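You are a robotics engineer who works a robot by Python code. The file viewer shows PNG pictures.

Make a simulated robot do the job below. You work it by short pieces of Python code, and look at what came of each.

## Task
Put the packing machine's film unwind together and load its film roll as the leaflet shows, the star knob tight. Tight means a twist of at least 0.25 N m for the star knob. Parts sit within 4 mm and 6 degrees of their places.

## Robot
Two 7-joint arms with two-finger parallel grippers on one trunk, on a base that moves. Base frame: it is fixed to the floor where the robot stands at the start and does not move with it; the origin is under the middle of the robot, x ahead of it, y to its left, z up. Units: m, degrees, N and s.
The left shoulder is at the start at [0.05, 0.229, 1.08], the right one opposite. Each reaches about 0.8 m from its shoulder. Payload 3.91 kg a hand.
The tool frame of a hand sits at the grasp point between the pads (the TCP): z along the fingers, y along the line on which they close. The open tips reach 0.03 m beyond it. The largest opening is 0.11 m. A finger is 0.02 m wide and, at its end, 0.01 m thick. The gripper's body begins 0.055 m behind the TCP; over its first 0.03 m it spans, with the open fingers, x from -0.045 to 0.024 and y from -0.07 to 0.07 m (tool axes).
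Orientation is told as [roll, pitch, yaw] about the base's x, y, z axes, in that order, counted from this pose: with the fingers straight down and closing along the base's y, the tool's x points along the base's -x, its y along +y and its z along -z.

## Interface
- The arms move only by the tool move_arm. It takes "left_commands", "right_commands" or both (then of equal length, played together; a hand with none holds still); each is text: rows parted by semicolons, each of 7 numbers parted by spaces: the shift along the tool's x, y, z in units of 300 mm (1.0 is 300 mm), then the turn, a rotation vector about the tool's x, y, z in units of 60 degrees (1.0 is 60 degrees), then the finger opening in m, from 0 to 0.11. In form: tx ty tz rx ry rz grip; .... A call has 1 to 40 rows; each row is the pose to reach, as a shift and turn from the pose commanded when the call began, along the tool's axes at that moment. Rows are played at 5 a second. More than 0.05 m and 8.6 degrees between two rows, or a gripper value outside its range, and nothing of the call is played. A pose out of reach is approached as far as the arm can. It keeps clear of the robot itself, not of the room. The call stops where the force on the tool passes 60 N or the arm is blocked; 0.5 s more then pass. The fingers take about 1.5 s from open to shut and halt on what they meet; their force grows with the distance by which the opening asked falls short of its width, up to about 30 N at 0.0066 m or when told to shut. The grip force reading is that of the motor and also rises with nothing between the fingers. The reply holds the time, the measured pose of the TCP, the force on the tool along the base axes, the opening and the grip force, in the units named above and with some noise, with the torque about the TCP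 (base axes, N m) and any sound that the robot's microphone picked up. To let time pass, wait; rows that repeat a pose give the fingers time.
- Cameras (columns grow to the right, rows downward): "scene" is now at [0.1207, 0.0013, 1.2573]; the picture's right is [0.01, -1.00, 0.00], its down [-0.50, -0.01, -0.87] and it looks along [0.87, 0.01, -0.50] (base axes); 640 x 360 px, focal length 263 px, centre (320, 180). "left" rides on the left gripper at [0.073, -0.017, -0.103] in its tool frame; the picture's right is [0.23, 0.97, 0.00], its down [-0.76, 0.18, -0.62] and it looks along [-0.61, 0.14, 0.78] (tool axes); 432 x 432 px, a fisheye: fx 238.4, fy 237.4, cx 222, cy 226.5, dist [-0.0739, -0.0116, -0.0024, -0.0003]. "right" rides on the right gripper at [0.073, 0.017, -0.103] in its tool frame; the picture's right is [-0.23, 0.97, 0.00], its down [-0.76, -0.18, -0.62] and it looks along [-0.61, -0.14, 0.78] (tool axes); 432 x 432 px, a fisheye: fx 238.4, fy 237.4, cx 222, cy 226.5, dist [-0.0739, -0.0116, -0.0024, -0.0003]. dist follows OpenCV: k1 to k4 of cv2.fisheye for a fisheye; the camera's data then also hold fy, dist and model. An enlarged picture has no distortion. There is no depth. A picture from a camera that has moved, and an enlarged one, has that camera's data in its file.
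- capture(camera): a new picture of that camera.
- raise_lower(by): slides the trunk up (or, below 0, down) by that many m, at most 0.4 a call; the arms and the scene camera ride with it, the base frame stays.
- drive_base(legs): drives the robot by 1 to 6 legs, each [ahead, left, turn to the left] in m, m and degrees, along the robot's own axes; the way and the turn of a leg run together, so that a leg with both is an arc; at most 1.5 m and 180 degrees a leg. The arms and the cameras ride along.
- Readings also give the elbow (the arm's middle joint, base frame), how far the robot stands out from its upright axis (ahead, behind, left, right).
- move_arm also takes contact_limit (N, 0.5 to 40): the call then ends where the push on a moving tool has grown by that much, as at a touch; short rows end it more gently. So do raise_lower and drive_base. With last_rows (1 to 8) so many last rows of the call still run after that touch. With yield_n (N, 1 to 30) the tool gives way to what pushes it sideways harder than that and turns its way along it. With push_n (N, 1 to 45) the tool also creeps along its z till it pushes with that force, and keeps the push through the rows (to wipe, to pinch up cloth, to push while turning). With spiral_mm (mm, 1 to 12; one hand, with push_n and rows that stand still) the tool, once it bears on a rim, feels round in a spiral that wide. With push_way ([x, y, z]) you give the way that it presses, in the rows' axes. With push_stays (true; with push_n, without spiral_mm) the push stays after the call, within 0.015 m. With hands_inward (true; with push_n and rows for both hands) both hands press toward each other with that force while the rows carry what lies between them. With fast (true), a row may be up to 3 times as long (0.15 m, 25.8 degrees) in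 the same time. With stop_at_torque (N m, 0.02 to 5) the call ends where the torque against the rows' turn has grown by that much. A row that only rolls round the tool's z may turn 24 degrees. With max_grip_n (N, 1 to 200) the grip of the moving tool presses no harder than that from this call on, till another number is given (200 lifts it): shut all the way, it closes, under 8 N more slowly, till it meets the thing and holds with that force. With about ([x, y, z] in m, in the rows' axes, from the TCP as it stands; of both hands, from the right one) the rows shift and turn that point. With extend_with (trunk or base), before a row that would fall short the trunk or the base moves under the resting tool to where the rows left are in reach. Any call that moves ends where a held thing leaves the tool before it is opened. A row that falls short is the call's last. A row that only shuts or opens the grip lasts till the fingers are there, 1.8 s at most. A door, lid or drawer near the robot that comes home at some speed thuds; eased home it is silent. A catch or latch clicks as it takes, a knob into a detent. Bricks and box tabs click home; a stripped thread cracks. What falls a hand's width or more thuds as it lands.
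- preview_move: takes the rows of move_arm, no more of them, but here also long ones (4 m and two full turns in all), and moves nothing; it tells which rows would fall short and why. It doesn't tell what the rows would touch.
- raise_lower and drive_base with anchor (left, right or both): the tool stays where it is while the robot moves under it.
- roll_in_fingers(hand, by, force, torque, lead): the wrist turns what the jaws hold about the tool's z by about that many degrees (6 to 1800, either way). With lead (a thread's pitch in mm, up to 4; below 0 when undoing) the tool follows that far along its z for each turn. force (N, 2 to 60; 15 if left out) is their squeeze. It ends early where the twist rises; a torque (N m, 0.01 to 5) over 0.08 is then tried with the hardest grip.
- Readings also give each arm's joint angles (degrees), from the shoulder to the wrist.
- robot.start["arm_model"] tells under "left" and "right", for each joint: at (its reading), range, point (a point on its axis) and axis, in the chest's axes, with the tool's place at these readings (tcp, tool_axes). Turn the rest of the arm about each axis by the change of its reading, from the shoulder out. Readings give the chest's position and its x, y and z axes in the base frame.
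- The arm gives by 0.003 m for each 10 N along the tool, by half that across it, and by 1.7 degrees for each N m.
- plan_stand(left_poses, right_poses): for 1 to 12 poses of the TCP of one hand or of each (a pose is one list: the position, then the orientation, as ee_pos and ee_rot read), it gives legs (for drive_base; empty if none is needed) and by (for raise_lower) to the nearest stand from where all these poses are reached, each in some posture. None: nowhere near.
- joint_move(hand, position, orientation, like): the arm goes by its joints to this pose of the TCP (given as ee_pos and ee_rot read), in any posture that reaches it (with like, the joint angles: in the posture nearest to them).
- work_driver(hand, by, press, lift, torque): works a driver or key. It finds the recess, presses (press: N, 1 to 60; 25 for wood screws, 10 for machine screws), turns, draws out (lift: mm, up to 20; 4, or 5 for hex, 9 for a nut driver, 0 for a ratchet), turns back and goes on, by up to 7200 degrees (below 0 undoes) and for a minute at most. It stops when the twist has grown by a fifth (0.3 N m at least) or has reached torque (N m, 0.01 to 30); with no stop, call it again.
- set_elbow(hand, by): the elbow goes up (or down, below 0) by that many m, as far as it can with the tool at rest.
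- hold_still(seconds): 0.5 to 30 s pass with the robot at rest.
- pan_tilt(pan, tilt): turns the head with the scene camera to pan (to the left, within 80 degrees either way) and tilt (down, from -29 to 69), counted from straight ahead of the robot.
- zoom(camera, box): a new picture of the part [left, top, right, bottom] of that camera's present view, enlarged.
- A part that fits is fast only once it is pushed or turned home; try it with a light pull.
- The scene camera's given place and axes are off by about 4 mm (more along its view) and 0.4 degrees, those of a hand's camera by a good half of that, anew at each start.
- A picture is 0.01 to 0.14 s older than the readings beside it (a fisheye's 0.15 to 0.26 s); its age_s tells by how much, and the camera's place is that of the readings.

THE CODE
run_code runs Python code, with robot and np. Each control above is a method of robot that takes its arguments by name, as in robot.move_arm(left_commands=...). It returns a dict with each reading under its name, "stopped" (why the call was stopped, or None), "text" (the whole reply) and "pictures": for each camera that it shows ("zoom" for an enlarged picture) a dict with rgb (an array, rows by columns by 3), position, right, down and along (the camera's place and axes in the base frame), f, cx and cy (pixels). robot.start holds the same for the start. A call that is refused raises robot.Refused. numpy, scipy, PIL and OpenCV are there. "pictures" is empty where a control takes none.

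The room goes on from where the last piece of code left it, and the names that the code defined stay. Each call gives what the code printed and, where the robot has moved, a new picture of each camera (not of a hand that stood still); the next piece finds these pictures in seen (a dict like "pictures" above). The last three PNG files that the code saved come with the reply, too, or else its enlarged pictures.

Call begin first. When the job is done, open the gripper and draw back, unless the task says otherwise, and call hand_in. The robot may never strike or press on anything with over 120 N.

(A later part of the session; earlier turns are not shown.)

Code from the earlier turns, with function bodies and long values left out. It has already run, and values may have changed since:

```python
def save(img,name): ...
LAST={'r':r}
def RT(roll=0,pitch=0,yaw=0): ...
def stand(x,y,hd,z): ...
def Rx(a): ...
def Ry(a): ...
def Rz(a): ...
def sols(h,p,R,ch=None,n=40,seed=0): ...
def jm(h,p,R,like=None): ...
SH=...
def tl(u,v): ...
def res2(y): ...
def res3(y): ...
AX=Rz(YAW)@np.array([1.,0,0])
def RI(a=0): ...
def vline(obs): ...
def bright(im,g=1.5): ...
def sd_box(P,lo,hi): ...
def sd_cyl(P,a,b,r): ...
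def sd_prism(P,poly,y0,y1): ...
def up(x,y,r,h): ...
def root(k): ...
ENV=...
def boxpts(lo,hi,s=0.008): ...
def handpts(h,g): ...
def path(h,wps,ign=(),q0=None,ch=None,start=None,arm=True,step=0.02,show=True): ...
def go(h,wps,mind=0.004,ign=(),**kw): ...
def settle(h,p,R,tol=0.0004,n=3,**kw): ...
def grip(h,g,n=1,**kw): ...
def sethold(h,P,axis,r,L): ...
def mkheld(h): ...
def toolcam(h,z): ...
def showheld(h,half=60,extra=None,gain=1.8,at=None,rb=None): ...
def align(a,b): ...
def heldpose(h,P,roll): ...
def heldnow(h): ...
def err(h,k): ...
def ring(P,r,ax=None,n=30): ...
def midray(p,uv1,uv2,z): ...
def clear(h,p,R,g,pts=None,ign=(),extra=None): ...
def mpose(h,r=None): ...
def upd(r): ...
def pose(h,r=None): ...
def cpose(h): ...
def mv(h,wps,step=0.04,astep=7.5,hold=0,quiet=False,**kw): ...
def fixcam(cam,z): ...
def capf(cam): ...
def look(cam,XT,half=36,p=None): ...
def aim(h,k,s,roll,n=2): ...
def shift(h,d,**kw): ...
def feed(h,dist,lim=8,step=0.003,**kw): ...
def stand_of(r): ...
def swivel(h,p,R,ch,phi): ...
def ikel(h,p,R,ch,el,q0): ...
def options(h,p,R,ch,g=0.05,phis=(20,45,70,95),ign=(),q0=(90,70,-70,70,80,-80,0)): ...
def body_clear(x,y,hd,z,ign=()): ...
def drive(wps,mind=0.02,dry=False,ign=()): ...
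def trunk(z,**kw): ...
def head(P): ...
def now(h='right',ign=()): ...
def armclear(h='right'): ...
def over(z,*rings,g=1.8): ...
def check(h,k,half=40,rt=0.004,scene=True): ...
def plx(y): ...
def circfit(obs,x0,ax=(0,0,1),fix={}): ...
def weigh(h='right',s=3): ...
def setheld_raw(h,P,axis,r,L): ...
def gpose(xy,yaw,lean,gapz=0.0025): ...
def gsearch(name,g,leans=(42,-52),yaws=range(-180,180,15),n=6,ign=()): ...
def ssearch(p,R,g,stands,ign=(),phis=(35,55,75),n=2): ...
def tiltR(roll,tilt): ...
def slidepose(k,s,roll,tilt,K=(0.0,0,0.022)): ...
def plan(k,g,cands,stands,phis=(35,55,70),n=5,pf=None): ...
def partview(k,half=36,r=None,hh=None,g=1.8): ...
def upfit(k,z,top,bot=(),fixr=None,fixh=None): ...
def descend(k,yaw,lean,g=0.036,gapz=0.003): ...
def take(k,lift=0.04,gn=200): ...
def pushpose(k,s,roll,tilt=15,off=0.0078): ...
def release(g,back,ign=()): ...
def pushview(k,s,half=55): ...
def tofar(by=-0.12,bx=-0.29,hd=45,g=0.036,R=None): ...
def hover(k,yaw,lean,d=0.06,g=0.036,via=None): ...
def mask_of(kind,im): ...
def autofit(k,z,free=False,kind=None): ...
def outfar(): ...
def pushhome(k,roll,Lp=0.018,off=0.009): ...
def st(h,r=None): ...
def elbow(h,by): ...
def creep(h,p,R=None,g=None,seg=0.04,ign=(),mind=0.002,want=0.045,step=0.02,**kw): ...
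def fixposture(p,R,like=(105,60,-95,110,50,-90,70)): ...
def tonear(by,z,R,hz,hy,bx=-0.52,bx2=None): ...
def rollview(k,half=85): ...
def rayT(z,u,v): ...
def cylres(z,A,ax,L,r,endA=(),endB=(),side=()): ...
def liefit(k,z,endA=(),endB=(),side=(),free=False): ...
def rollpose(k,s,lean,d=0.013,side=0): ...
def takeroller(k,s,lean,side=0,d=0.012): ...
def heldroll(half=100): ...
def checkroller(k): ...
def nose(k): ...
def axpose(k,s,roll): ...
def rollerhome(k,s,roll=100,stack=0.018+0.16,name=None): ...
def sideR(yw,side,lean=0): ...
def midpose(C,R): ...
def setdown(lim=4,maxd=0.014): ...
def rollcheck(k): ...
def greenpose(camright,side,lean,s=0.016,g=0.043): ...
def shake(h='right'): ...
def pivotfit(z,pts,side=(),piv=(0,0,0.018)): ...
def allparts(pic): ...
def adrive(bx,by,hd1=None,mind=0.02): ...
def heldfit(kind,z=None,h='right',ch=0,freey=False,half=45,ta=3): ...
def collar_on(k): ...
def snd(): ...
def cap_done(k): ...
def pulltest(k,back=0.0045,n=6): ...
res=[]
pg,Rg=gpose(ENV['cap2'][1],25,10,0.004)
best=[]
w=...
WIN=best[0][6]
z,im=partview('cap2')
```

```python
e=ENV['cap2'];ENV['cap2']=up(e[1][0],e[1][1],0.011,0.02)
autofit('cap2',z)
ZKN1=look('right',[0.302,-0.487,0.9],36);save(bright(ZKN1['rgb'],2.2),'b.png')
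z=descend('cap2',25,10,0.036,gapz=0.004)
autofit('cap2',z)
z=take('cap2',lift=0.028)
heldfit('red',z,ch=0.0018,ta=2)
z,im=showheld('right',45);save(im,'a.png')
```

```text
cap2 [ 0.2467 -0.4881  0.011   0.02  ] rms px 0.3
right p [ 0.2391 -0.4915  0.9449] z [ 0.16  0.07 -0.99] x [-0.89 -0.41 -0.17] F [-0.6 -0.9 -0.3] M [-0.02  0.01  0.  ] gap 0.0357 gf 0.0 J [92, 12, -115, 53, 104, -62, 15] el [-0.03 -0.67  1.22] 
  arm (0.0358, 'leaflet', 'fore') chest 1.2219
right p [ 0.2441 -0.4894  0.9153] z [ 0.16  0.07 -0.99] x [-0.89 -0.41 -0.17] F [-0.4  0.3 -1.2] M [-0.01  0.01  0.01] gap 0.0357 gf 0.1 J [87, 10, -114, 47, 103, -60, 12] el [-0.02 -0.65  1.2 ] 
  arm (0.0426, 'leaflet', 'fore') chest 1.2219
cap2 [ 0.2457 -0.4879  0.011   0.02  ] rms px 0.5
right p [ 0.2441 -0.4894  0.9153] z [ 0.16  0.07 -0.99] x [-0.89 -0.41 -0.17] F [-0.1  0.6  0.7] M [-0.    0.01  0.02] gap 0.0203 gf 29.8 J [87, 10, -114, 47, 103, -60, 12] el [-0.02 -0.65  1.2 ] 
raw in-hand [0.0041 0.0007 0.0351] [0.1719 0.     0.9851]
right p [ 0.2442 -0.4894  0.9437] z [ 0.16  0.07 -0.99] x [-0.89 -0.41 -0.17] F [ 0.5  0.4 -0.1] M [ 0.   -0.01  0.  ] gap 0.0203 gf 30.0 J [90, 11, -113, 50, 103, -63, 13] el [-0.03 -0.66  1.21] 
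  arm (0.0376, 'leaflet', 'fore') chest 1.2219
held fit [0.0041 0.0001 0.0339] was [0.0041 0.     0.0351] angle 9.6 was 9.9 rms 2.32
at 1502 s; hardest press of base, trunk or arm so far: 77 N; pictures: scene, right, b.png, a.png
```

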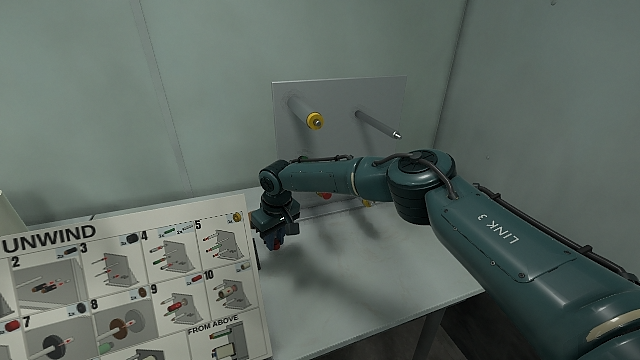

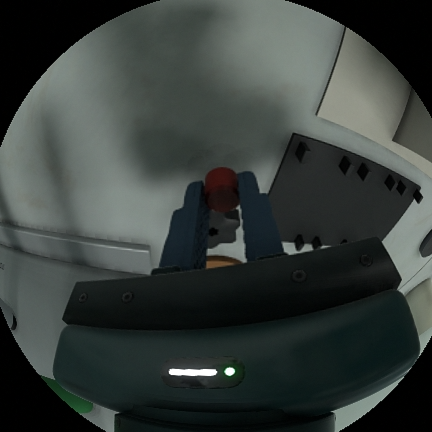

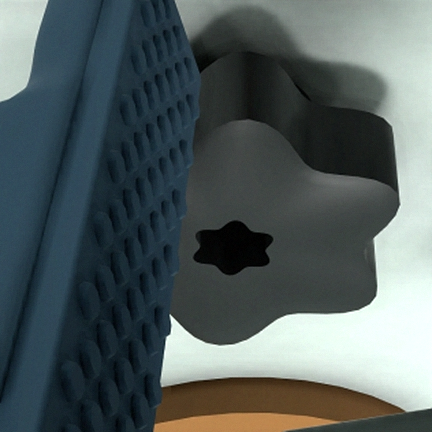

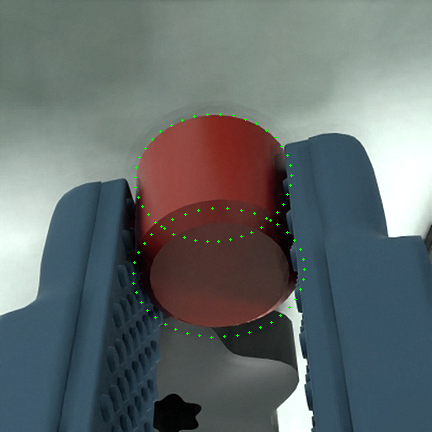

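```python
for ww in WIN[-2::-1]:
    creep('right',ww[0],ww[1],step=0.012,contact_limit=8)
    assert not LAST['r']['stopped']
creep('right',[0.08,-0.60,0.975],step=0.015)
shake()
adrive(-0.45,-0.40)
go('right',[([0.07,-0.63,1.03],Ry(60)@RI(75)),([0.09,-0.62,1.10],Ry(30)@RI(90))],step=0.02,astep=5,quiet=True)
trunk(1.283)
go('right',[heldpose('right',SH['S1']-AX*0.04,90)],step=0.02,astep=5,hold=2)
aim('right','S1',-0.010,90)
z=check('right','S1')
```

```text
right p [ 0.1899 -0.4997  0.9399] z [ 0.14  0.07 -0.99] x [-0.86 -0.49 -0.16] F [-0.2  0.1  0.1] M [0.01 0.03 0.02] gap 0.0203 gf 30.1 J [93, 20, -116, 71, 98, -60, 20] el [-0.04 -0.71  1.24] 
  arm (0.0269, 'leaflet', 'fore') chest 1.2264
right p [ 0.1599 -0.5196  0.9399] z [ 0.11  0.09 -0.99] x [-0.81 -0.57 -0.14] F [ 0.3 -0.6  0.4] M [ 0.01 -0.02  0.  ] gap 0.0203 gf 30.0 J [95, 26, -117, 80, 97, -58, 18] el [-0.05 -0.74  1.24] 
  arm (0.0482, 'leaflet', 'fore') chest 1.2303
right p [ 0.1153 -0.5549  0.9496] z [ 0.11  0.08 -0.99] x [-0.81 -0.57 -0.13] F [ 0.9 -0.1 -0.3] M [0.01 0.02 0.  ] gap 0.0203 gf 30.2 J [99, 36, -119, 95, 92, -58, 23] el [-0.07 -0.78  1.26] 
  arm (0.0785, 'kS2', 'fore') chest 1.2303
right p [ 0.08   -0.6002  0.9751] z [ 0.11  0.08 -0.99] x [-0.81 -0.57 -0.14] F [ 0.2  0.7 -0.8] M [ 0.02 -0.02 -0.02] gap 0.0203 gf 29.9 J [105, 47, -121, 106, 91, -60, 22] el [-0.11 -0.84  1.28] 
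  arm (0.1178, 'kS2', 'fore') chest 1.228
right p [ 0.0802 -0.6004  0.9753] z [ 0.11  0.08 -0.99] x [-0.81 -0.57 -0.14] F [-0.2 -0.7  0.5] M [ 0.   -0.01 -0.02] gap 0.0203 gf 29.9 J [105, 47, -121, 106, 91, -60, 22] el [-0.11 -0.84  1.27] 
body (0.0556, 'kS2', 'right body')
base [-0.448 -0.398] -0.1 None
right p [ 0.0802 -0.6001  0.9746] z [ 0.12  0.08 -0.99] x [-0.81 -0.57 -0.14] F [-0.1 -0.4 -0.5] M [0.03 0.   0.01] gap 0.0203 gf 30.5 J [102, 39, -119, 90, 97, -61, 13] el [-0.15 -0.81  1.27] 
chest z 1.2791 None
right p [ 0.1334 -0.594   1.2408] z [ 0.98  0.18 -0.  ] x [ 0.18 -0.98 -0.  ] F [0.3 0.  0.6] M [-0.    0.01 -0.02] gap 0.0203 gf 29.8 J [101, 56, -110, 118, -10, -52, 16] el [-0.21 -0.87  1.31] 
  S1: depth -11.0 mm, to plate 215.3; lateral y,z [0.2 0.8] angle y,z [-0.07 -0.21]
at 1528 s; hardest press of base, trunk or arm so far: 77 N; pictures: scene, right, left, a.png
```

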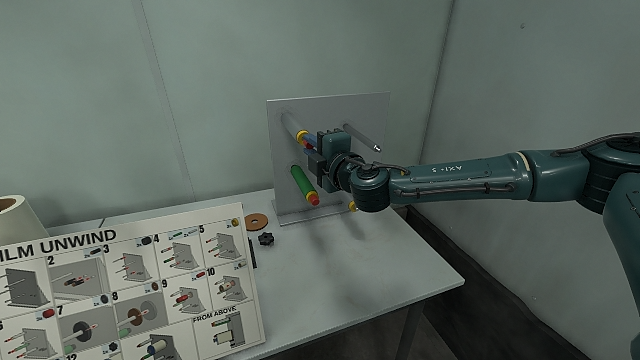

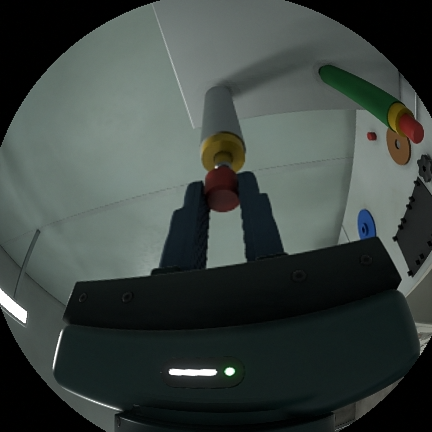

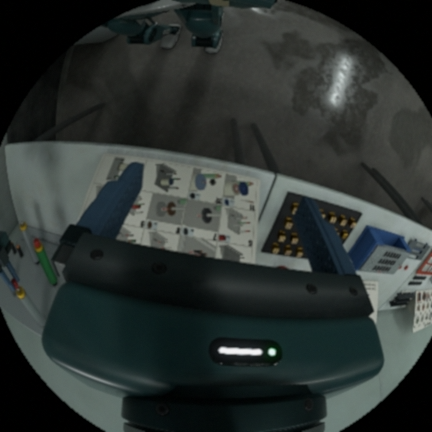

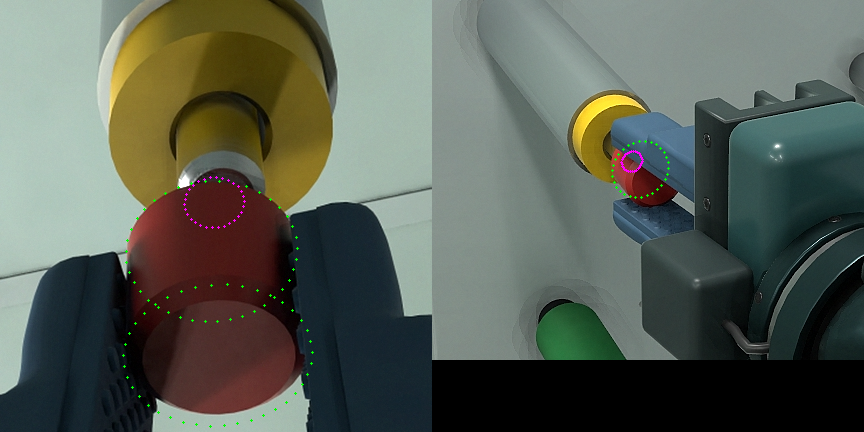

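```python
def heard(): return LAST['r'].get('heard') or [l for l in LAST['r']['text'].split('\n') if 'heard' in l]
shift('right',[0,-0.0005,-0.0014],quiet=True)
feed('right',0.028,8,0.0015);s,lat=err('right','S1');h1=heard()
if s>0.010:
    feed('right',0.006,15,0.0005);err('right','S1');print(h1,heard())
else: z=check('right','S1')
```

```text
right p [ 0.186  -0.5945  1.2395] z [ 0.98  0.18 -0.  ] x [ 0.18 -0.98 -0.  ] F [-4.3 -0.5 -0.8] M [-0.01  0.02  0.01] gap 0.0203 gf 29.8 J [99, 50, -109, 106, -10, -46, 18] el [-0.19 -0.85  1.31] 
  S1: depth 13.4 mm, to plate 190.9; lateral y,z [-0.7 -1.1] angle y,z [ 0.03 -0.21]
right p [ 0.186  -0.5944  1.2397] z [ 0.98  0.18 -0.  ] x [ 0.18 -0.98 -0.  ] F [-17.7  -2.2  -1.3] M [-0.02  0.05  0.02] gap 0.0203 gf 29.9 J [99, 50, -109, 106, -10, -45, 18] el [-0.18 -0.85  1.31] 
    ['heard: snap']
  S1: depth 13.5 mm, to plate 190.9; lateral y,z [-0.6 -0.9] angle y,z [ 0.13 -0.12]
[] snap
at 1536 s; hardest press of base, trunk or arm so far: 77 N; pictures: scene, right
```

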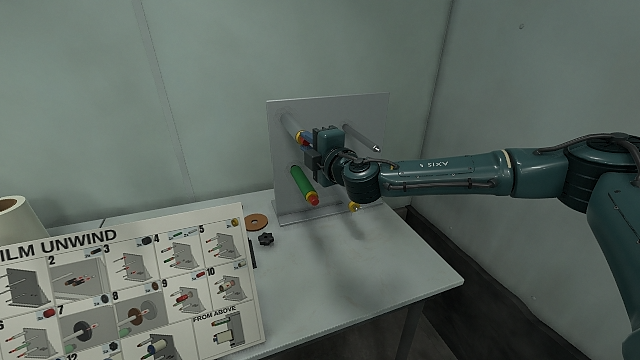

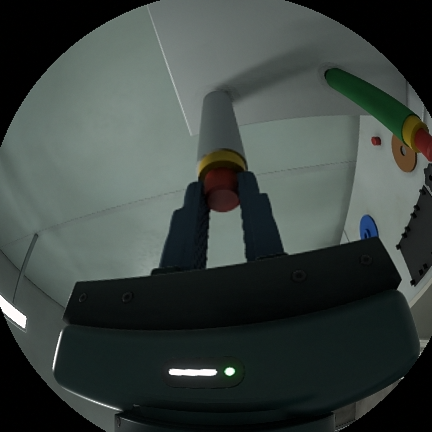

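```python
f=pulltest('S1',0.007,6)
if f>3: cap_done('S1')
stands=[(-0.262,-0.24,55,1.283),(-0.258,-0.20,55,1.283),(-0.255,-0.17,50,1.283)]
plan('cap3',0.036,[(-30,20),(-30,28),(-45,20),(-15,25),(-60,20),(-45,12)],stands,n=6,phis=(35,55))
```

```text
right p [ 0.1867 -0.5939  1.24  ] z [ 0.98  0.18 -0.  ] x [ 0.18 -0.98 -0.  ] F [-3.8 -2.1 -0.7] M [0.   0.04 0.04] gap 0.0203 gf 29.7 J [99, 50, -109, 106, -10, -46, 18] el [-0.19 -0.85  1.31] 
  F [-3.1 -0.5  0.1] x 0.1867
  F [-0.6 -2.1  0.8] x 0.1866
  F [ 1.7 -0.5  1. ] x 0.1867
  F [4.9 0.1 2.8] x 0.1867
right p [ 0.1862 -0.5939  1.2399] z [ 0.98  0.18 -0.  ] x [ 0.18 -0.98  0.  ] F [-0.  -0.4  0.4] M [-0.02  0.02  0.02] gap 0.0403 gf 0.0 J [99, 50, -110, 106, -11, -46, 19] el [-0.19 -0.86  1.31] 
right p [ 0.1364 -0.5948  1.2396] z [ 0.98  0.17 -0.  ] x [ 0.17 -0.98  0.  ] F [ 0.5  0.3 -0.2] M [-0.01 -0.02  0.02] gap 0.0403 gf 0.0 J [100, 56, -109, 118, -11, -52, 16] el [-0.21 -0.88  1.3 ] 
   (0.075, "yaw -30 lean 28 hand (0.0345, 'brown', 'fing') stand [-0.26, -0.2, 55.0, 1.28] phi 35 q [-44, 99, -13, 70, 81, -31, 89] arm (0.0827, 'leaflet', 'upper')")
   (0.075, "yaw -15 lean 25 hand (0.0404, 'brown', 'fing') stand [-0.26, -0.24, 55.0, 1.28] phi 35 q [-48, 100, -9, 70, 90, -26, 68] arm (0.0635, 'rS1', 'upper')")
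   (0.071, "yaw -30 lean 20 hand (0.036, 'brown', 'fing') stand [-0.26, -0.2, 55.0, 1.28] phi 55 q [-23, 89, -18, 63, 87, -44, 67] arm (0.0564, 'leaflet', 'upper')")
   (0.068, "yaw -45 lean 20 hand (0.0337, 'brown', 'fing') stand [-0.26, -0.2, 55.0, 1.28] phi 55 q [46, 87, -86, 60, 86, -50, 81] arm (0.053, 'leaflet', 'upper')")
   (0.065, "yaw -60 lean 20 hand (0.0348, 'brown', 'fing') stand [-0.26, -0.24, 55.0, 1.28] phi 55 q [71, 79, -111, 54, 89, -57, 97] arm (0.0497, 'leaflet', 'upper')")
   (0.065, "yaw -45 lean 12 hand (0.0347, 'brown', 'fing') stand [-0.26, -0.24, 55.0, 1.28] phi 55 q [67, 81, -106, 52, 100, -53, 72] arm (0.0495, 'leaflet', 'upper')")
at 1545 s; hardest press of base, trunk or arm so far: 77 N; pictures: scene, right, a.png
```

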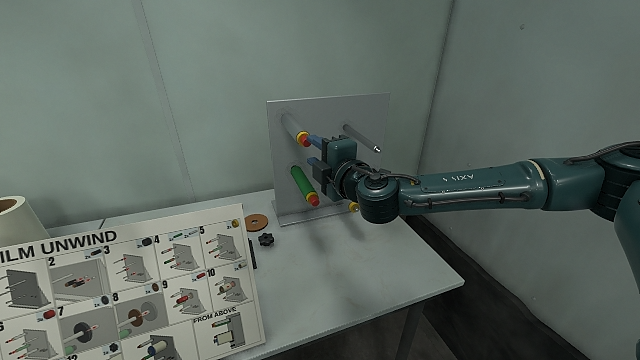

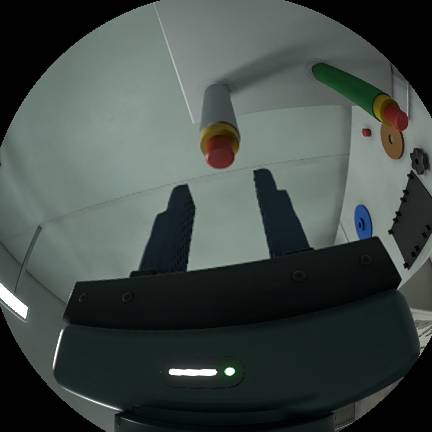

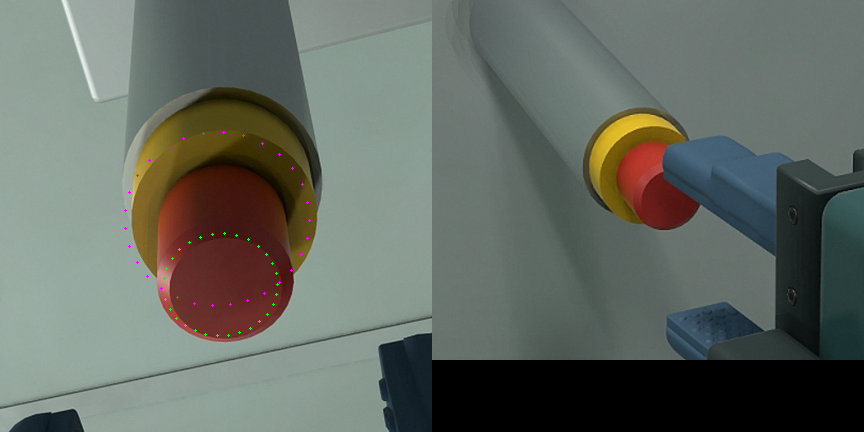

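```python
go('right',[([0.08,-0.64,1.24],RI(90),0.036)],step=0.02,quiet=True)
tofar(by=-0.225,bx=-0.262,hd=55,g=0.036)
creep('right',[0.45,-0.16,1.17],Rz(-10)@Ry(-30)@RT(),0.036,seg=0.06,want=0.06)
creep('right',[0.50,-0.27,1.05],Rz(-35)@Ry(-22)@RT(),0.036,seg=0.05,want=0.06)
z=hover('cap3',-45,18,0.05,0.036)
```

```text
drive clearance (0.1196, 'kS1', 'right fing')
base [-0.499 -0.401] 0.4 None
chest z 1.2819 None
drive clearance (0.0826, 'leaflet', 'right fing')
base [-0.505 -0.224] 54.9 None
drive clearance (0.0827, 'leaflet', 'right fing')
base [-0.258 -0.233] 54.6 None
right p [0.3101 0.0041 1.2601] z [ 0.67  0.23 -0.71] x [-0.67 -0.24 -0.71] F [ 0.3  0.7 -0.1] M [-0.03 -0.   -0.01] gap 0.0364 gf 0.2 J [109, 58, -92, 111, 59, -96, 83] el [ 0.26 -0.32  1.34] 
clear now [(0.1019, 'leaflet', 'cam'), (0.1039, 'leaflet', 'upper'), (0.134, 'lg2', 'upper')]
right p [ 0.451  -0.1587  1.1727] z [ 0.49 -0.08 -0.87] x [-0.85  0.15 -0.5 ] F [-0.1  0.8 -0.5] M [ 0.01  0.02 -0.02] gap 0.0364 gf 0.0 J [101, 77, -93, 96, 63, -92, 81] el [ 0.25 -0.42  1.3 ] 
  arm (0.083, 'leaflet', 'upper') chest 1.2845
right p [ 0.5002 -0.2697  1.0502] z [ 0.31 -0.22 -0.93] x [-0.76  0.53 -0.38] F [-0.4  0.9 -0.2] M [ 0.    0.   -0.02] gap 0.0364 gf 0.1 J [87, 82, -97, 79, 69, -80, 91] el [ 0.24 -0.45  1.28] 
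  arm (0.0687, 'rS1', 'upper') chest 1.2845
  elbow up (0.051, 'rS1', 'upper') -> (0.0589, 'rS1', 'upper')
  elbow up (0.0452, 'rS1', 'upper') -> (0.0482, 'rS1', 'upper')
right p [ 0.5026 -0.4062  0.9617] z [ 0.22 -0.22 -0.95] x [-0.67  0.67 -0.31] F [-0.4  0.2  0.6] M [-0.02  0.05 -0.03] gap 0.0364 gf 0.1 J [116, 90, -145, 69, 81, -60, 86] el [ 0.22 -0.49  1.28] 
  arm (0.0304, 'rS1', 'upper') chest 1.2856
at 1577 s; hardest press of base, trunk or arm so far: 77 N; pictures: scene, right, left, a.png
```

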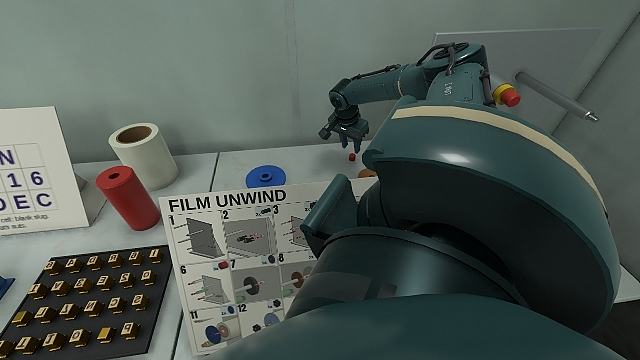

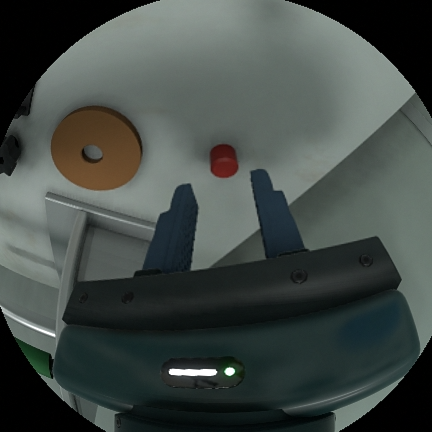

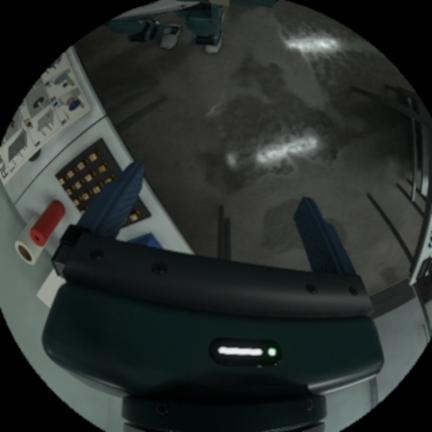

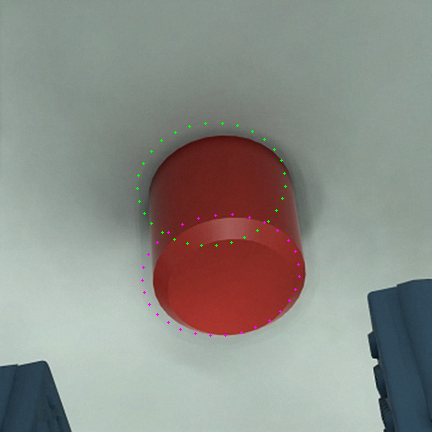

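```python
e=ENV['cap3'];ENV['cap3']=up(e[1][0],e[1][1],0.011,0.02)
autofit('cap3',z)
z=descend('cap3',-45,18,0.036,gapz=0.004)
autofit('cap3',z)
z=take('cap3',lift=0.028)
heldfit('red',z,ch=0.0018,ta=2)
z,im=showheld('right',45);save(im,'a.png')
```

```text
cap3 [ 0.5195 -0.422   0.011   0.02  ] rms px 0.5
right p [ 0.5089 -0.4114  0.944 ] z [ 0.22 -0.22 -0.95] x [-0.67  0.67 -0.31] F [-0.5  0.2  0.1] M [-0.01  0.01  0.01] gap 0.0364 gf 0.0 J [110, 86, -148, 65, 88, -53, 85] el [ 0.23 -0.47  1.28] 
  arm (0.0481, 'rS1', 'upper') chest 1.2856
right p [ 0.5155 -0.418   0.9159] z [ 0.22 -0.22 -0.95] x [-0.67  0.67 -0.31] F [0.9 0.1 0.9] M [0.01 0.02 0.02] gap 0.0364 gf 0.1 J [100, 81, -148, 59, 98, -47, 82] el [ 0.24 -0.45  1.27] 
  arm (0.0641, 'leaflet', 'upper') chest 1.2801
cap3 [ 0.5212 -0.4231  0.011   0.02  ] rms px 1.8
right p [ 0.5155 -0.418   0.9159] z [ 0.22 -0.22 -0.95] x [-0.67  0.67 -0.31] F [-0.4 -0.3  0.1] M [0.03 0.   0.03] gap 0.0204 gf 30.0 J [100, 81, -148, 59, 98, -46, 82] el [ 0.24 -0.45  1.28] 
raw in-hand [0.0038 0.0005 0.0365] [0.309  0.     0.9511]
right p [ 0.5154 -0.4179  0.9437] z [ 0.22 -0.22 -0.95] x [-0.67  0.67 -0.31] F [-0.1 -1.4  0. ] M [ 0.04 -0.01  0.  ] gap 0.0204 gf 29.9 J [108, 86, -145, 63, 89, -54, 82] el [ 0.23 -0.47  1.27] 
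  arm (0.0455, 'rS1', 'upper') chest 1.2801
held fit [0.0049 0.     0.0334] was [0.0038 0.     0.0365] angle 17.8 was 18.0 rms 2.71
at 1583 s; hardest press of base, trunk or arm so far: 77 N; pictures: scene, right, a.png
```

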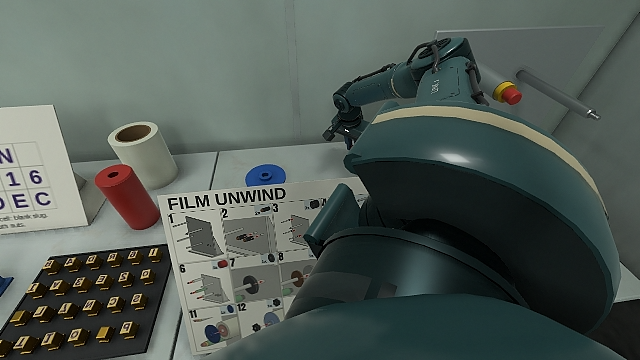

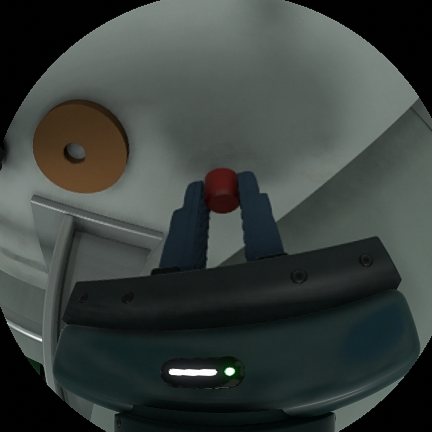

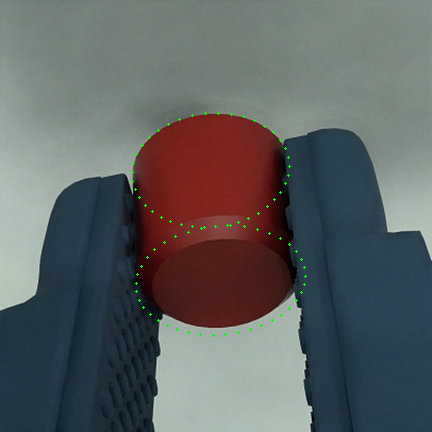

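```python
creep('right',[0.52,-0.34,0.96],Rz(-35)@Ry(-22)@RT(),seg=0.04,want=0.03,step=0.012)
creep('right',[0.51,-0.27,0.97],Rz(-20)@Ry(-25)@RT(),seg=0.04,want=0.03,step=0.015)
shake()
creep('right',[0.49,-0.15,1.10],Rz(-5)@Ry(-30)@RT(),seg=0.06,want=0.03)
creep('right',[0.38,-0.05,1.26],RT(0,-45,10),seg=0.08,want=0.03)
z,im=showheld('right',45);save(im,'a.png')
```

```text
right p [ 0.5196 -0.3402  0.9598] z [ 0.3  -0.21 -0.93] x [-0.76  0.53 -0.37] F [ 0.4 -1.2  0.5] M [ 0.   -0.01 -0.04] gap 0.0204 gf 29.6 J [109, 81, -141, 70, 80, -57, 87] el [ 0.24 -0.45  1.28] 
  arm (0.0645, 'leaflet', 'upper') chest 1.2738
right p [ 0.51   -0.2698  0.97  ] z [ 0.4  -0.14 -0.91] x [-0.85  0.31 -0.42] F [-0.8  0.6 -0.7] M [ 0.02 -0.01  0.  ] gap 0.0204 gf 29.9 J [108, 79, -137, 78, 72, -57, 84] el [ 0.25 -0.44  1.28] 
  arm (0.0617, 'leaflet', 'upper') chest 1.2672
right p [ 0.5098 -0.2701  0.967 ] z [ 0.4  -0.14 -0.91] x [-0.85  0.31 -0.42] F [ 0.   0.5 -1.1] M [-0.01 -0.01 -0.02] gap 0.0204 gf 29.5 J [101, 81, -127, 79, 70, -59, 84] el [ 0.24 -0.44  1.27] 
right p [ 0.4918 -0.1474  1.0996] z [ 0.5  -0.05 -0.87] x [-0.86  0.07 -0.5 ] F [ 0.3  0.3 -0.5] M [0.01 0.01 0.02] gap 0.0204 gf 29.9 J [110, 72, -116, 85, 67, -76, 76] el [ 0.26 -0.4   1.29] 
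  arm (0.0705, 'leaflet', 'upper') chest 1.2639
right p [ 0.3804 -0.0504  1.2604] z [ 0.7   0.13 -0.7 ] x [-0.69 -0.12 -0.71] F [-0.1  0.1 -0.3] M [-0.    0.01 -0.01] gap 0.0204 gf 30.2 J [123, 64, -106, 105, 62, -93, 80] el [ 0.25 -0.37  1.34] 
  arm (0.0968, 'leaflet', 'upper') chest 1.2637
at 1599 s; hardest press of base, trunk or arm so far: 77 N; pictures: scene, right, a.png
```

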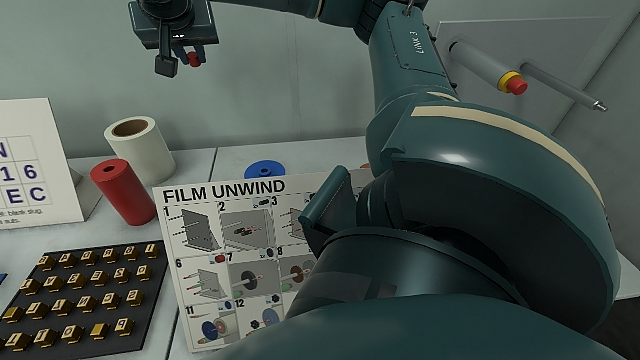

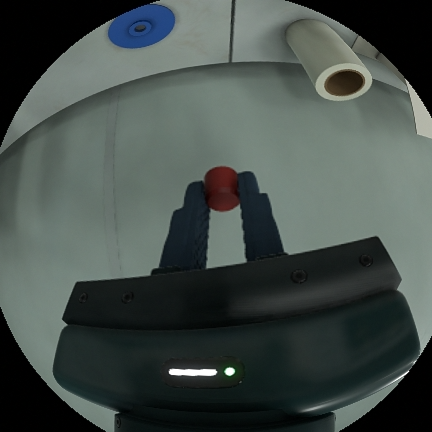

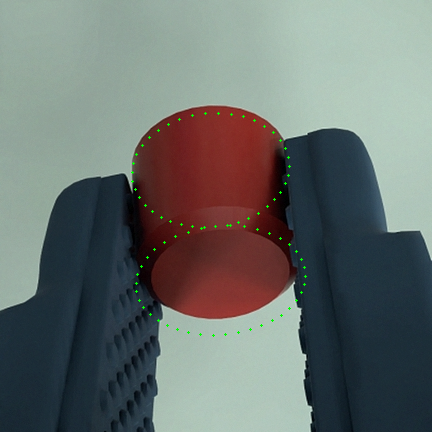

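```python
z0=z
upd(robot.hold_still(seconds=4))
z,im=showheld('right',45);save(im,'a.png')
heldfit('red',z0,ch=0.0018,ta=2);heldfit('red',z,ch=0.0018,ta=2)
```

```text
held fit [0.0053 0.0001 0.0348] was [0.0049 0.     0.0334] angle 17.6 was 17.8 rms 1.81
held fit [0.0054 0.0001 0.0347] was [0.0053 0.0001 0.0348] angle 17.5 was 17.6 rms 1.74
at 1603 s; hardest press of base, trunk or arm so far: 77 N; pictures: scene, a.png
```

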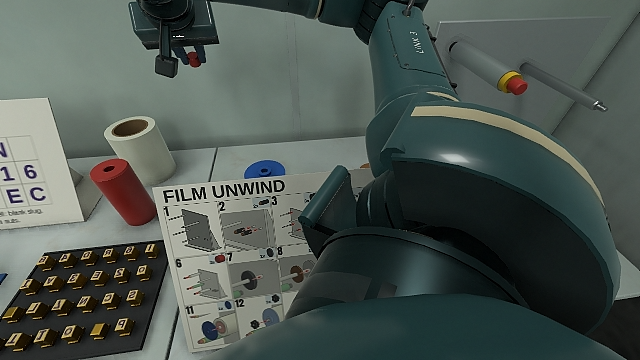

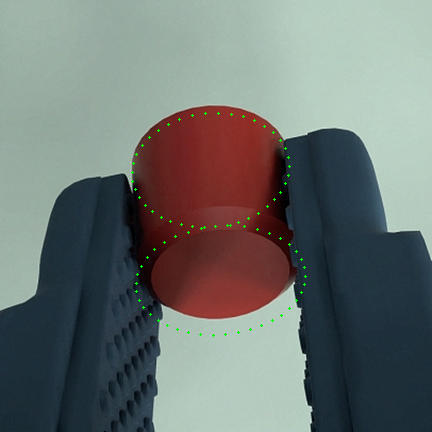

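```python
trunk(1.283)
pa,Ra=heldpose('right',SH['S3']-AX*0.05,90)
tonear(-0.52,1.16,Ra,1.05,-0.76,bx=-0.52,bx2=-0.47)
go('right',[heldpose('right',SH['S3']-AX*0.04,90)],step=0.015,quiet=True)
aim('right','S3',-0.012,90)
z=check('right','S3')
```

```text
chest z 1.2784 None
drive clearance (0.0928, 'leaflet', 'right held')
base [-0.522 -0.231] -0.7 None
drive clearance (0.071, 'bin', 'legs')
base [-0.52  -0.517] -0.9 None
chest z 1.1589 None
drive clearance (0.0696, 'S3', 'right held')
base [-0.478 -0.518] -0.5 None
right p [ 0.1117 -0.7596  1.0482] z [ 0.95  0.31 -0.  ] x [ 0.31 -0.95 -0.  ] F [ 0.2  0.1 -0.1] M [-0.02 -0.01  0.02] gap 0.0204 gf 30.1 J [88, 64, -108, 111, -37, -35, 34] el [-0.27 -1.02  1.15] 
  S3: depth -11.8 mm, to plate 213.6; lateral y,z [-0.1  0.2] angle y,z [0.   0.04]
at 1628 s; hardest press of base, trunk or arm so far: 77 N; pictures: scene, right, left, a.png
```

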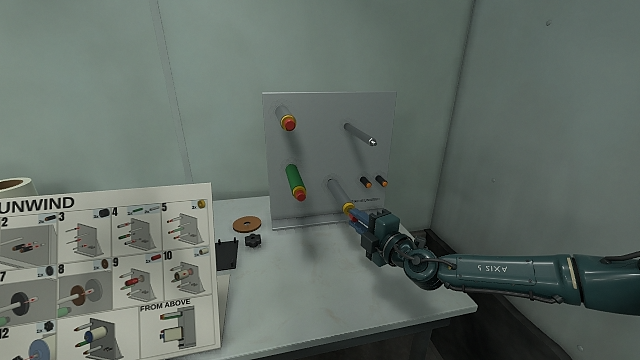

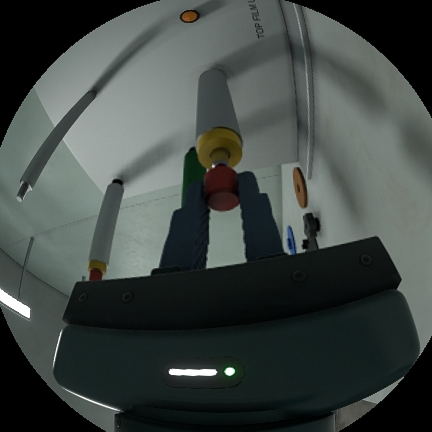

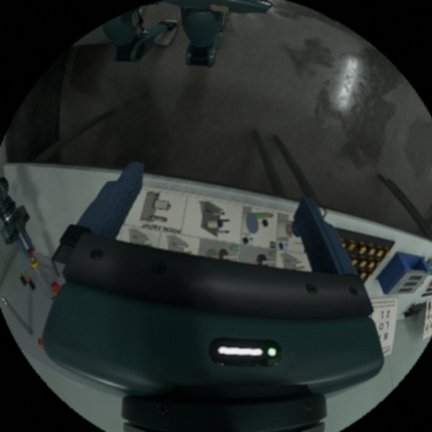

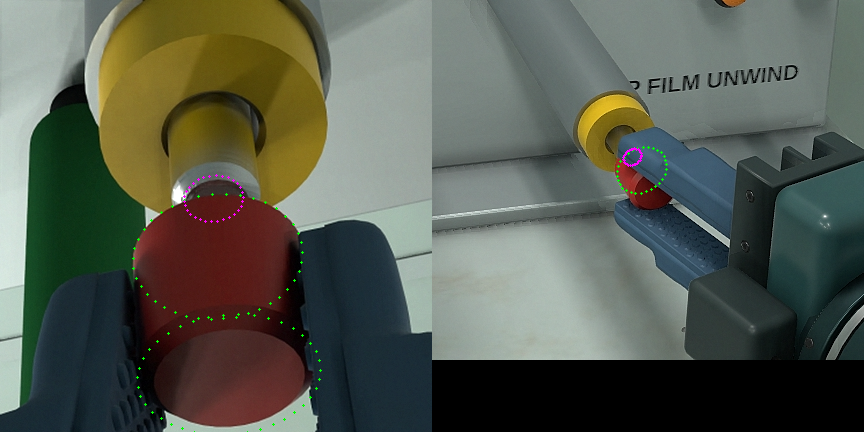

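```python
feed('right',0.029,8,0.0015);s,lat=err('right','S3');h1=heard()
if s>0.009:
    feed('right',0.006,15,0.0005);err('right','S3');h2=heard();print(h1,h2)
    if 'snap' in str(h1)+str(h2):
        f=pulltest('S3',0.007,6)
        if f>3: cap_done('S3')
else: z=check('right','S3')
```

```text
right p [ 0.1869 -0.747   1.0107] z [0.95 0.31 0.  ] x [ 0.31 -0.95 -0.  ] F [-0.7  0.2 -0.9] M [-0.01 -0.01  0.01] gap 0.0204 gf 29.4 J [81, 51, -104, 90, -46, -31, 44] el [-0.21 -0.97  1.12] stopped in row 20 (right hand): the force on the tool changed by as much as was asked; the commanded pose now 
  S3: depth 11.2 mm, to plate 190.7; lateral y,z [0.3 0.4] angle y,z [0.   0.04]
right p [ 0.1871 -0.7472  1.0106] z [ 0.95  0.31 -0.  ] x [ 0.31 -0.95 -0.  ] F [-14.8  -2.9   0.4] M [-0.01 -0.    0.08] gap 0.0204 gf 30.6 J [81, 50, -104, 90, -47, -30, 45] el [-0.22 -0.97  1.12] 
    ['heard: snap']
  S3: depth 11.3 mm, to plate 190.6; lateral y,z [0.1 0.2] angle y,z [ 0.2  -0.06]
[] snap
right p [ 0.1878 -0.747   1.0108] z [ 0.95  0.31 -0.  ] x [ 0.31 -0.95 -0.  ] F [ 0.  -0.1 -2.7] M [-0.02  0.02  0.08] gap 0.0204 gf 29.8 J [81, 51, -104, 91, -46, -30, 44] el [-0.22 -0.98  1.12] 
  F [-1.3  0.2 -4.3] x 0.1878
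  F [ 5.1  1.4 -3.6] x 0.1878
right p [ 0.1873 -0.7471  1.0108] z [ 0.95  0.31 -0.  ] x [ 0.31 -0.95  0.  ] F [ 0.8 -0.6  0. ] M [ 0.01 -0.01 -0.01] gap 0.0403 gf 0.0 J [81, 51, -104, 91, -46, -30, 44] el [-0.22 -0.97  1.12] 
right p [ 0.1395 -0.7479  1.0129] z [ 0.95  0.31 -0.  ] x [ 0.31 -0.95  0.  ] F [0.6 0.5 0. ] M [ 0.01 -0.03 -0.01] gap 0.0403 gf 0.0 J [80, 57, -104, 102, -43, -35, 38] el [-0.25 -1.    1.12]
at 1643 s; hardest press of base, trunk or arm so far: 77 N; pictures: scene, right, a.png
```

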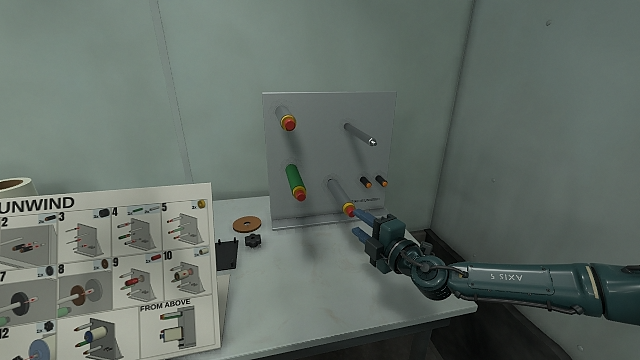

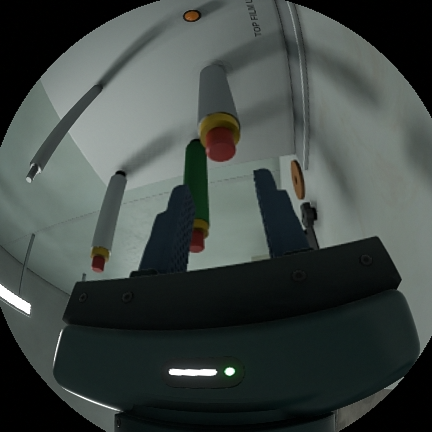

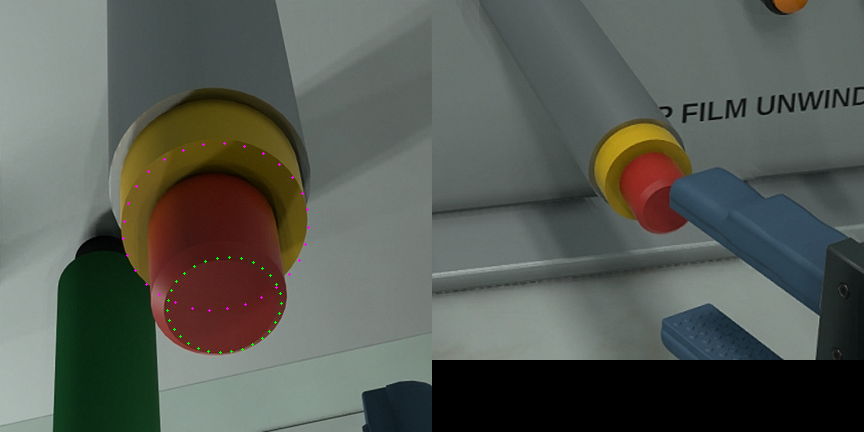

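```python
zk,im=partview('black',20);save(im,'a.png')
ENV['black']=up(0.28,-0.066,0.05,0.012)
print(gsearch('black',0.11,leans=(44,),yaws=range(-180,180,15),n=10))
print(gsearch('black',0.11,leans=(0,15,25),yaws=range(-180,180,15),n=10))
stands=[(-0.29,-0.03,45,1.283),(-0.285,-0.26,45,1.283),(-0.268,-0.18,32,1.283),(-0.27,-0.12,45,1.283),(-0.29,0.08,45,1.283),(-0.262,-0.24,55,1.283)]
plan('black',0.11,[(90,44),(105,44),(120,44),(75,44),(-90,44),(-75,44),(-105,44),(90,20),(-90,15),(135,15),(90,0),(180,15)],stands,n=12,phis=(35,55))
```

```text
[(0.0243, 120, 44, 'table', 'cam'), (0.0243, -120, 44, 'table', 'cam'), (0.0243, -135, 44, 'table', 'cam'), (0.0243, -150, 44, 'table', 'cam'), (0.0218, 135, 44, 'blue', 'cam'), (0.0211, 105, 44, 'lbase', 'fing'), (0.02, 90, 44, 'lbase', 'fing'), (0.02, -90, 44, 'lbase', 'fing'), (0.0192, -165, 44, 'blue', 'cam'), (0.0182, -105, 44, 'mandrel', 'wrist')]
[(0.0654, -180, 15, 'tray', 'fing'), (0.0589, -180, 0, 'lg1', 'body'), (0.0585, -165, 0, 'lbase', 'fing'), (0.0558, 165, 15, 'lbase', 'fing'), (0.0558, -165, 15, 'lbase', 'fing'), (0.0552, -180, 25, 'hub', 'cam'), (0.0548, 165, 25, 'lbase', 'fing'), (0.0548, -165, 25, 'lbase', 'fing'), (0.0468, 165, 0, 'lg1', 'body'), (0.0438, -30, 0, 'lbase', 'fing')]
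   (0.075, "yaw 135 lean 15 hand (0.0301, 'lbase', 'fing') stand [-0.28, -0.26, 45.0, 1.28] phi 55 q [90, 37, -130, 68, 126, -48, -76] arm (0.0617, 'leaflet', 'upper')")
   (0.074, "yaw 180 lean 15 hand (0.0654, 'tray', 'fing') stand [-0.26, -0.24, 55.0, 1.28] phi 55 q [94, 51, -133, 78, 120, -56, -113] arm (0.071, 'leaflet', 'upper')")
   (0.07, "yaw 90 lean 0 hand (0.02, 'lbase', 'fing') stand [-0.26, -0.24, 55.0, 1.28] phi 55 q [98, 51, -137, 91, 96, -49, 1] arm (0.0661, 'leaflet', 'fore')")
   (0.064, "yaw 90 lean 20 hand (0.02, 'lbase', 'fing') stand [-0.26, -0.24, 55.0, 1.28] phi 55 q [101, 62, -143, 100, 87, -27, 1] arm (0.0656, 'leaflet', 'fore')")
   (0.061, "yaw 90 lean 44 hand (0.02, 'lbase', 'fing') stand [-0.26, -0.24, 55.0, 1.28] phi 55 q [88, 74, -135, 101, 160, -2, -84] arm (0.0573, 'leaflet', 'fore')")
   (0.059, "yaw 105 lean 44 hand (0.0211, 'lbase', 'fing') stand [-0.26, -0.24, 55.0, 1.28] phi 35 q [85, 72, -131, 93, 162, -19, -96] arm (0.0566, 'leaflet', 'upper')")
   (0.056, "yaw 120 lean 44 hand (0.0243, 'table', 'cam') stand [-0.27, -0.12, 45.0, 1.28] phi 35 q [86, 68, -132, 81, 162, -44, -114] arm (0.0535, 'leaflet', 'upper')")
   (0.052, "yaw -90 lean 15 hand (0.02, 'lbase', 'fing') stand [-0.29, -0.03, 45.0, 1.28] phi 35 q [103, 58, -145, 95, 90, -61, 169] arm (0.0496, 'leaflet', 'fore')")
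   (0.045, "yaw 75 lean 44 hand (0.0114, 'lg1', 'body') stand [-0.26, -0.24, 55.0, 1.28] phi 55 q [90, 72, -139, 108, -11, -16, 99] arm (0.0375, 'leaflet', 'fore')")
   (0.032, "yaw -90 lean 44 hand (0.02, 'lbase', 'fing') stand [-0.29, 0.08, 45.0, 1.28] phi 55 q [87, 61, -133, 90, 78, -88, 170] arm (0.03, 'mandrel', 'fore')")
   (-0.002, "yaw -105 lean 44 hand (0.0182, 'mandrel', 'wrist') stand [-0.29, 0.08, 45.0, 1.28] phi 55 q [56, 65, -87, 81, 71, -104, 170] arm (-0.0035, 'leaflet', 'upper')")
at 1643 s; hardest press of base, trunk or arm so far: 77 N; pictures: a.png
```

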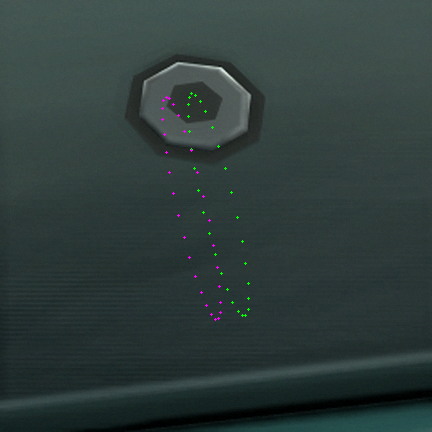

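```python
go('right',[([0.08,-0.74,1.06],RI(90),0.06)],step=0.02,quiet=True)
tofar(by=-0.24,bx=-0.262,hd=55,g=0.06)
creep('right',[0.34,-0.06,1.20],Rz(60)@Ry(-25)@RT(),0.11,seg=0.06,want=0.05)
creep('right',[0.31,-0.075,1.08],Rz(110)@Ry(-10)@RT(),0.11,seg=0.05,want=0.05)
upd(robot.hold_still(seconds=0.5))
z,im=partview('black',70);save(im,'a.png')
```

```text
drive clearance (0.078, 'bin', 'legs')
base [-0.491 -0.516] -0.7 None
chest z 1.2835 None
drive clearance (0.0852, 'leaflet', 'right fing')
base [-0.504 -0.237] 54.7 None
drive clearance (0.0828, 'leaflet', 'right fing')
base [-0.257 -0.24 ] 54.6 None
right p [ 0.3068 -0.0065  1.2609] z [ 0.66  0.25 -0.71] x [-0.66 -0.25 -0.71] F [ 0.3  0.2 -0.6] M [ 0.   -0.03 -0.01] gap 0.0603 gf 0.1 J [104, 58, -85, 112, 58, -99, 81] el [ 0.26 -0.34  1.32] 
clear now [(0.0941, 'leaflet', 'upper'), (0.1025, 'leaflet', 'cam'), (0.1238, 'lg2', 'upper')]
right p [ 0.34   -0.06    1.1998] z [ 0.21  0.37 -0.91] x [-0.45 -0.78 -0.42] F [-0.6 -0.3  0.3] M [-0.02  0.01 -0.01] gap 0.1103 gf 0.1 J [97, 74, -81, 104, 85, -82, 25] el [ 0.26 -0.42  1.29] 
  arm (0.0783, 'leaflet', 'upper') chest 1.2799
right p [ 0.31   -0.0751  1.0799] z [-0.06  0.16 -0.99] x [ 0.34 -0.93 -0.17] F [ 0.7  0.1 -0.5] M [ 0.01 -0.02  0.  ] gap 0.1103 gf 0.0 J [85, 71, -86, 99, 93, -80, -28] el [ 0.26 -0.4   1.27] 
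  arm (0.065, 'leaflet', 'upper') chest 1.2833
at 1669 s; hardest press of base, trunk or arm so far: 77 N; pictures: scene, right, left, a.png
```

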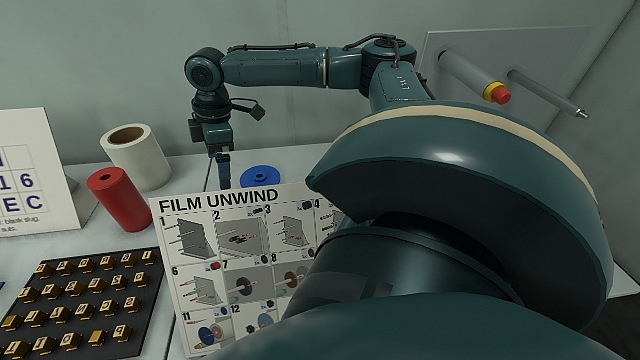

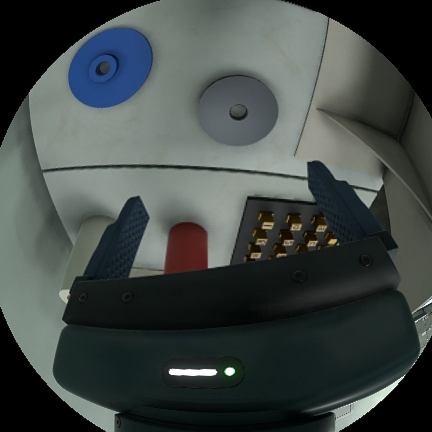

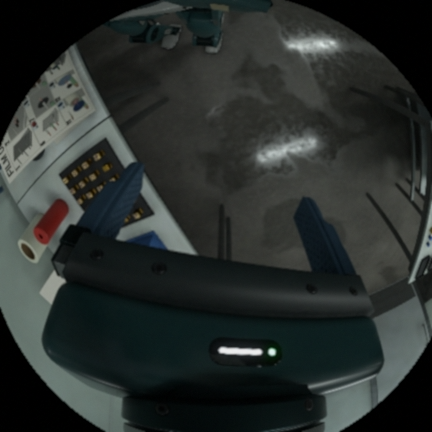

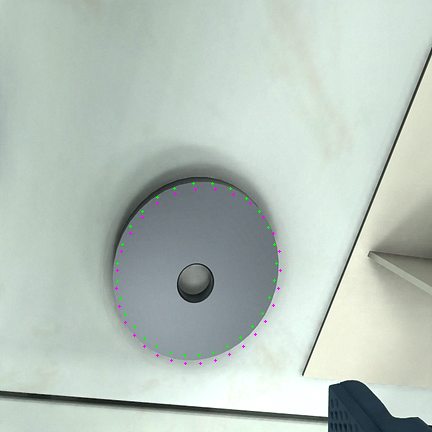

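```python
elbow('right',0.03)
ENV['black']=up(0.282,-0.069,0.05,0.012)
pg,Rg=gpose(ENV['black'][1],110,10)
creep('right',pg-Rg[:,2]*0.07,Rg,0.11,seg=0.04,want=0.05)
upd(robot.hold_still(seconds=0.5))
z,im=partview('black',80);save(im,'a.png');ZK=z
```

```text
right p [ 0.31   -0.0751  1.0799] z [-0.06  0.16 -0.99] x [ 0.34 -0.93 -0.17] F [ 0.3  0.1 -0.6] M [-0.01 -0.   -0.01] gap 0.1103 gf 0.0 J [104, 70, -109, 99, 98, -75, -29] el [ 0.26 -0.4   1.3 ] 
right p [ 0.2868 -0.083   0.9823] z [-0.06  0.16 -0.98] x [ 0.34 -0.93 -0.17] F [ 0.2 -0.3  0.6] M [ 0.04 -0.02 -0.03] gap 0.1103 gf 0.1 J [93, 70, -114, 101, 91, -60, -25] el [ 0.26 -0.39  1.28] 
  arm (0.0647, 'leaflet', 'upper') chest 1.2769
at 1673 s; hardest press of base, trunk or arm so far: 77 N; pictures: scene, right, a.png
```

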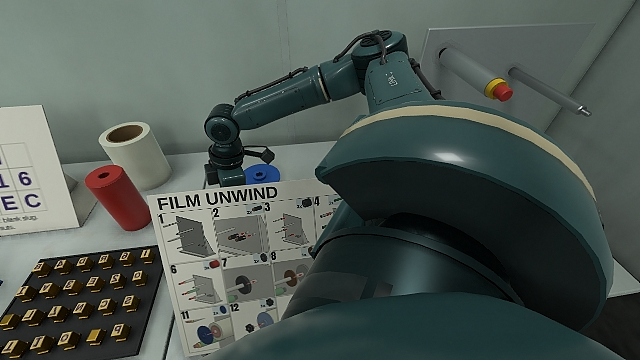

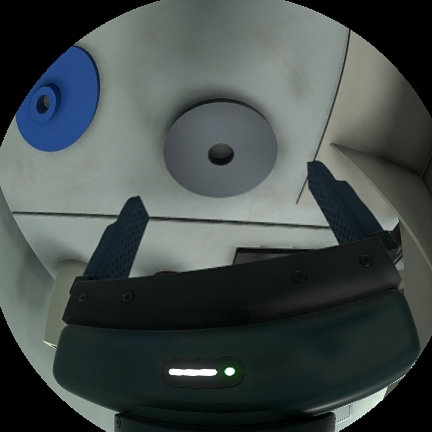

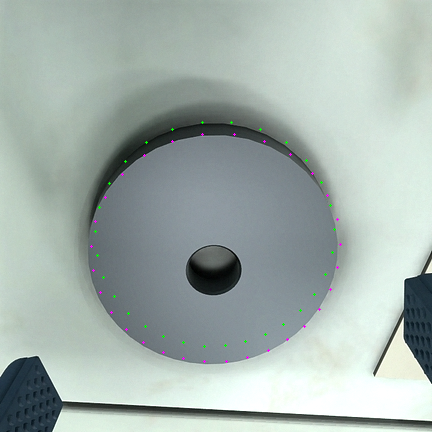

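```python
ZK2=look('right',[0.282,-0.069,0.892],66)
creep('right',[0.30,-0.17,0.965],Rz(100)@Ry(-32)@RT(),0.11,seg=0.04,want=0.04)
upd(robot.hold_still(seconds=0.5))
ZK3=look('right',[0.282,-0.069,0.892],56)
save(bright(ZK2['rgb'],1.3),'a.png');save(bright(ZK3['rgb'],1.5),'b.png')
```

```text
elbow up (0.0358, 'rS1', 'upper') -> (0.04, 'rS1', 'upper')
right p [ 0.2999 -0.1699  0.9649] z [-0.09  0.52 -0.85] x [ 0.15 -0.83 -0.53] F [-0.   0.4 -0.2] M [0.02 0.01 0.  ] gap 0.1103 gf 0.0 J [86, 93, -116, 107, 107, -35, -48] el [ 0.21 -0.5   1.27] 
  arm (0.0122, 'cS1', 'upper') chest 1.2819
at 1677 s; hardest press of base, trunk or arm so far: 77 N; pictures: scene, right, a.png, b.png
```

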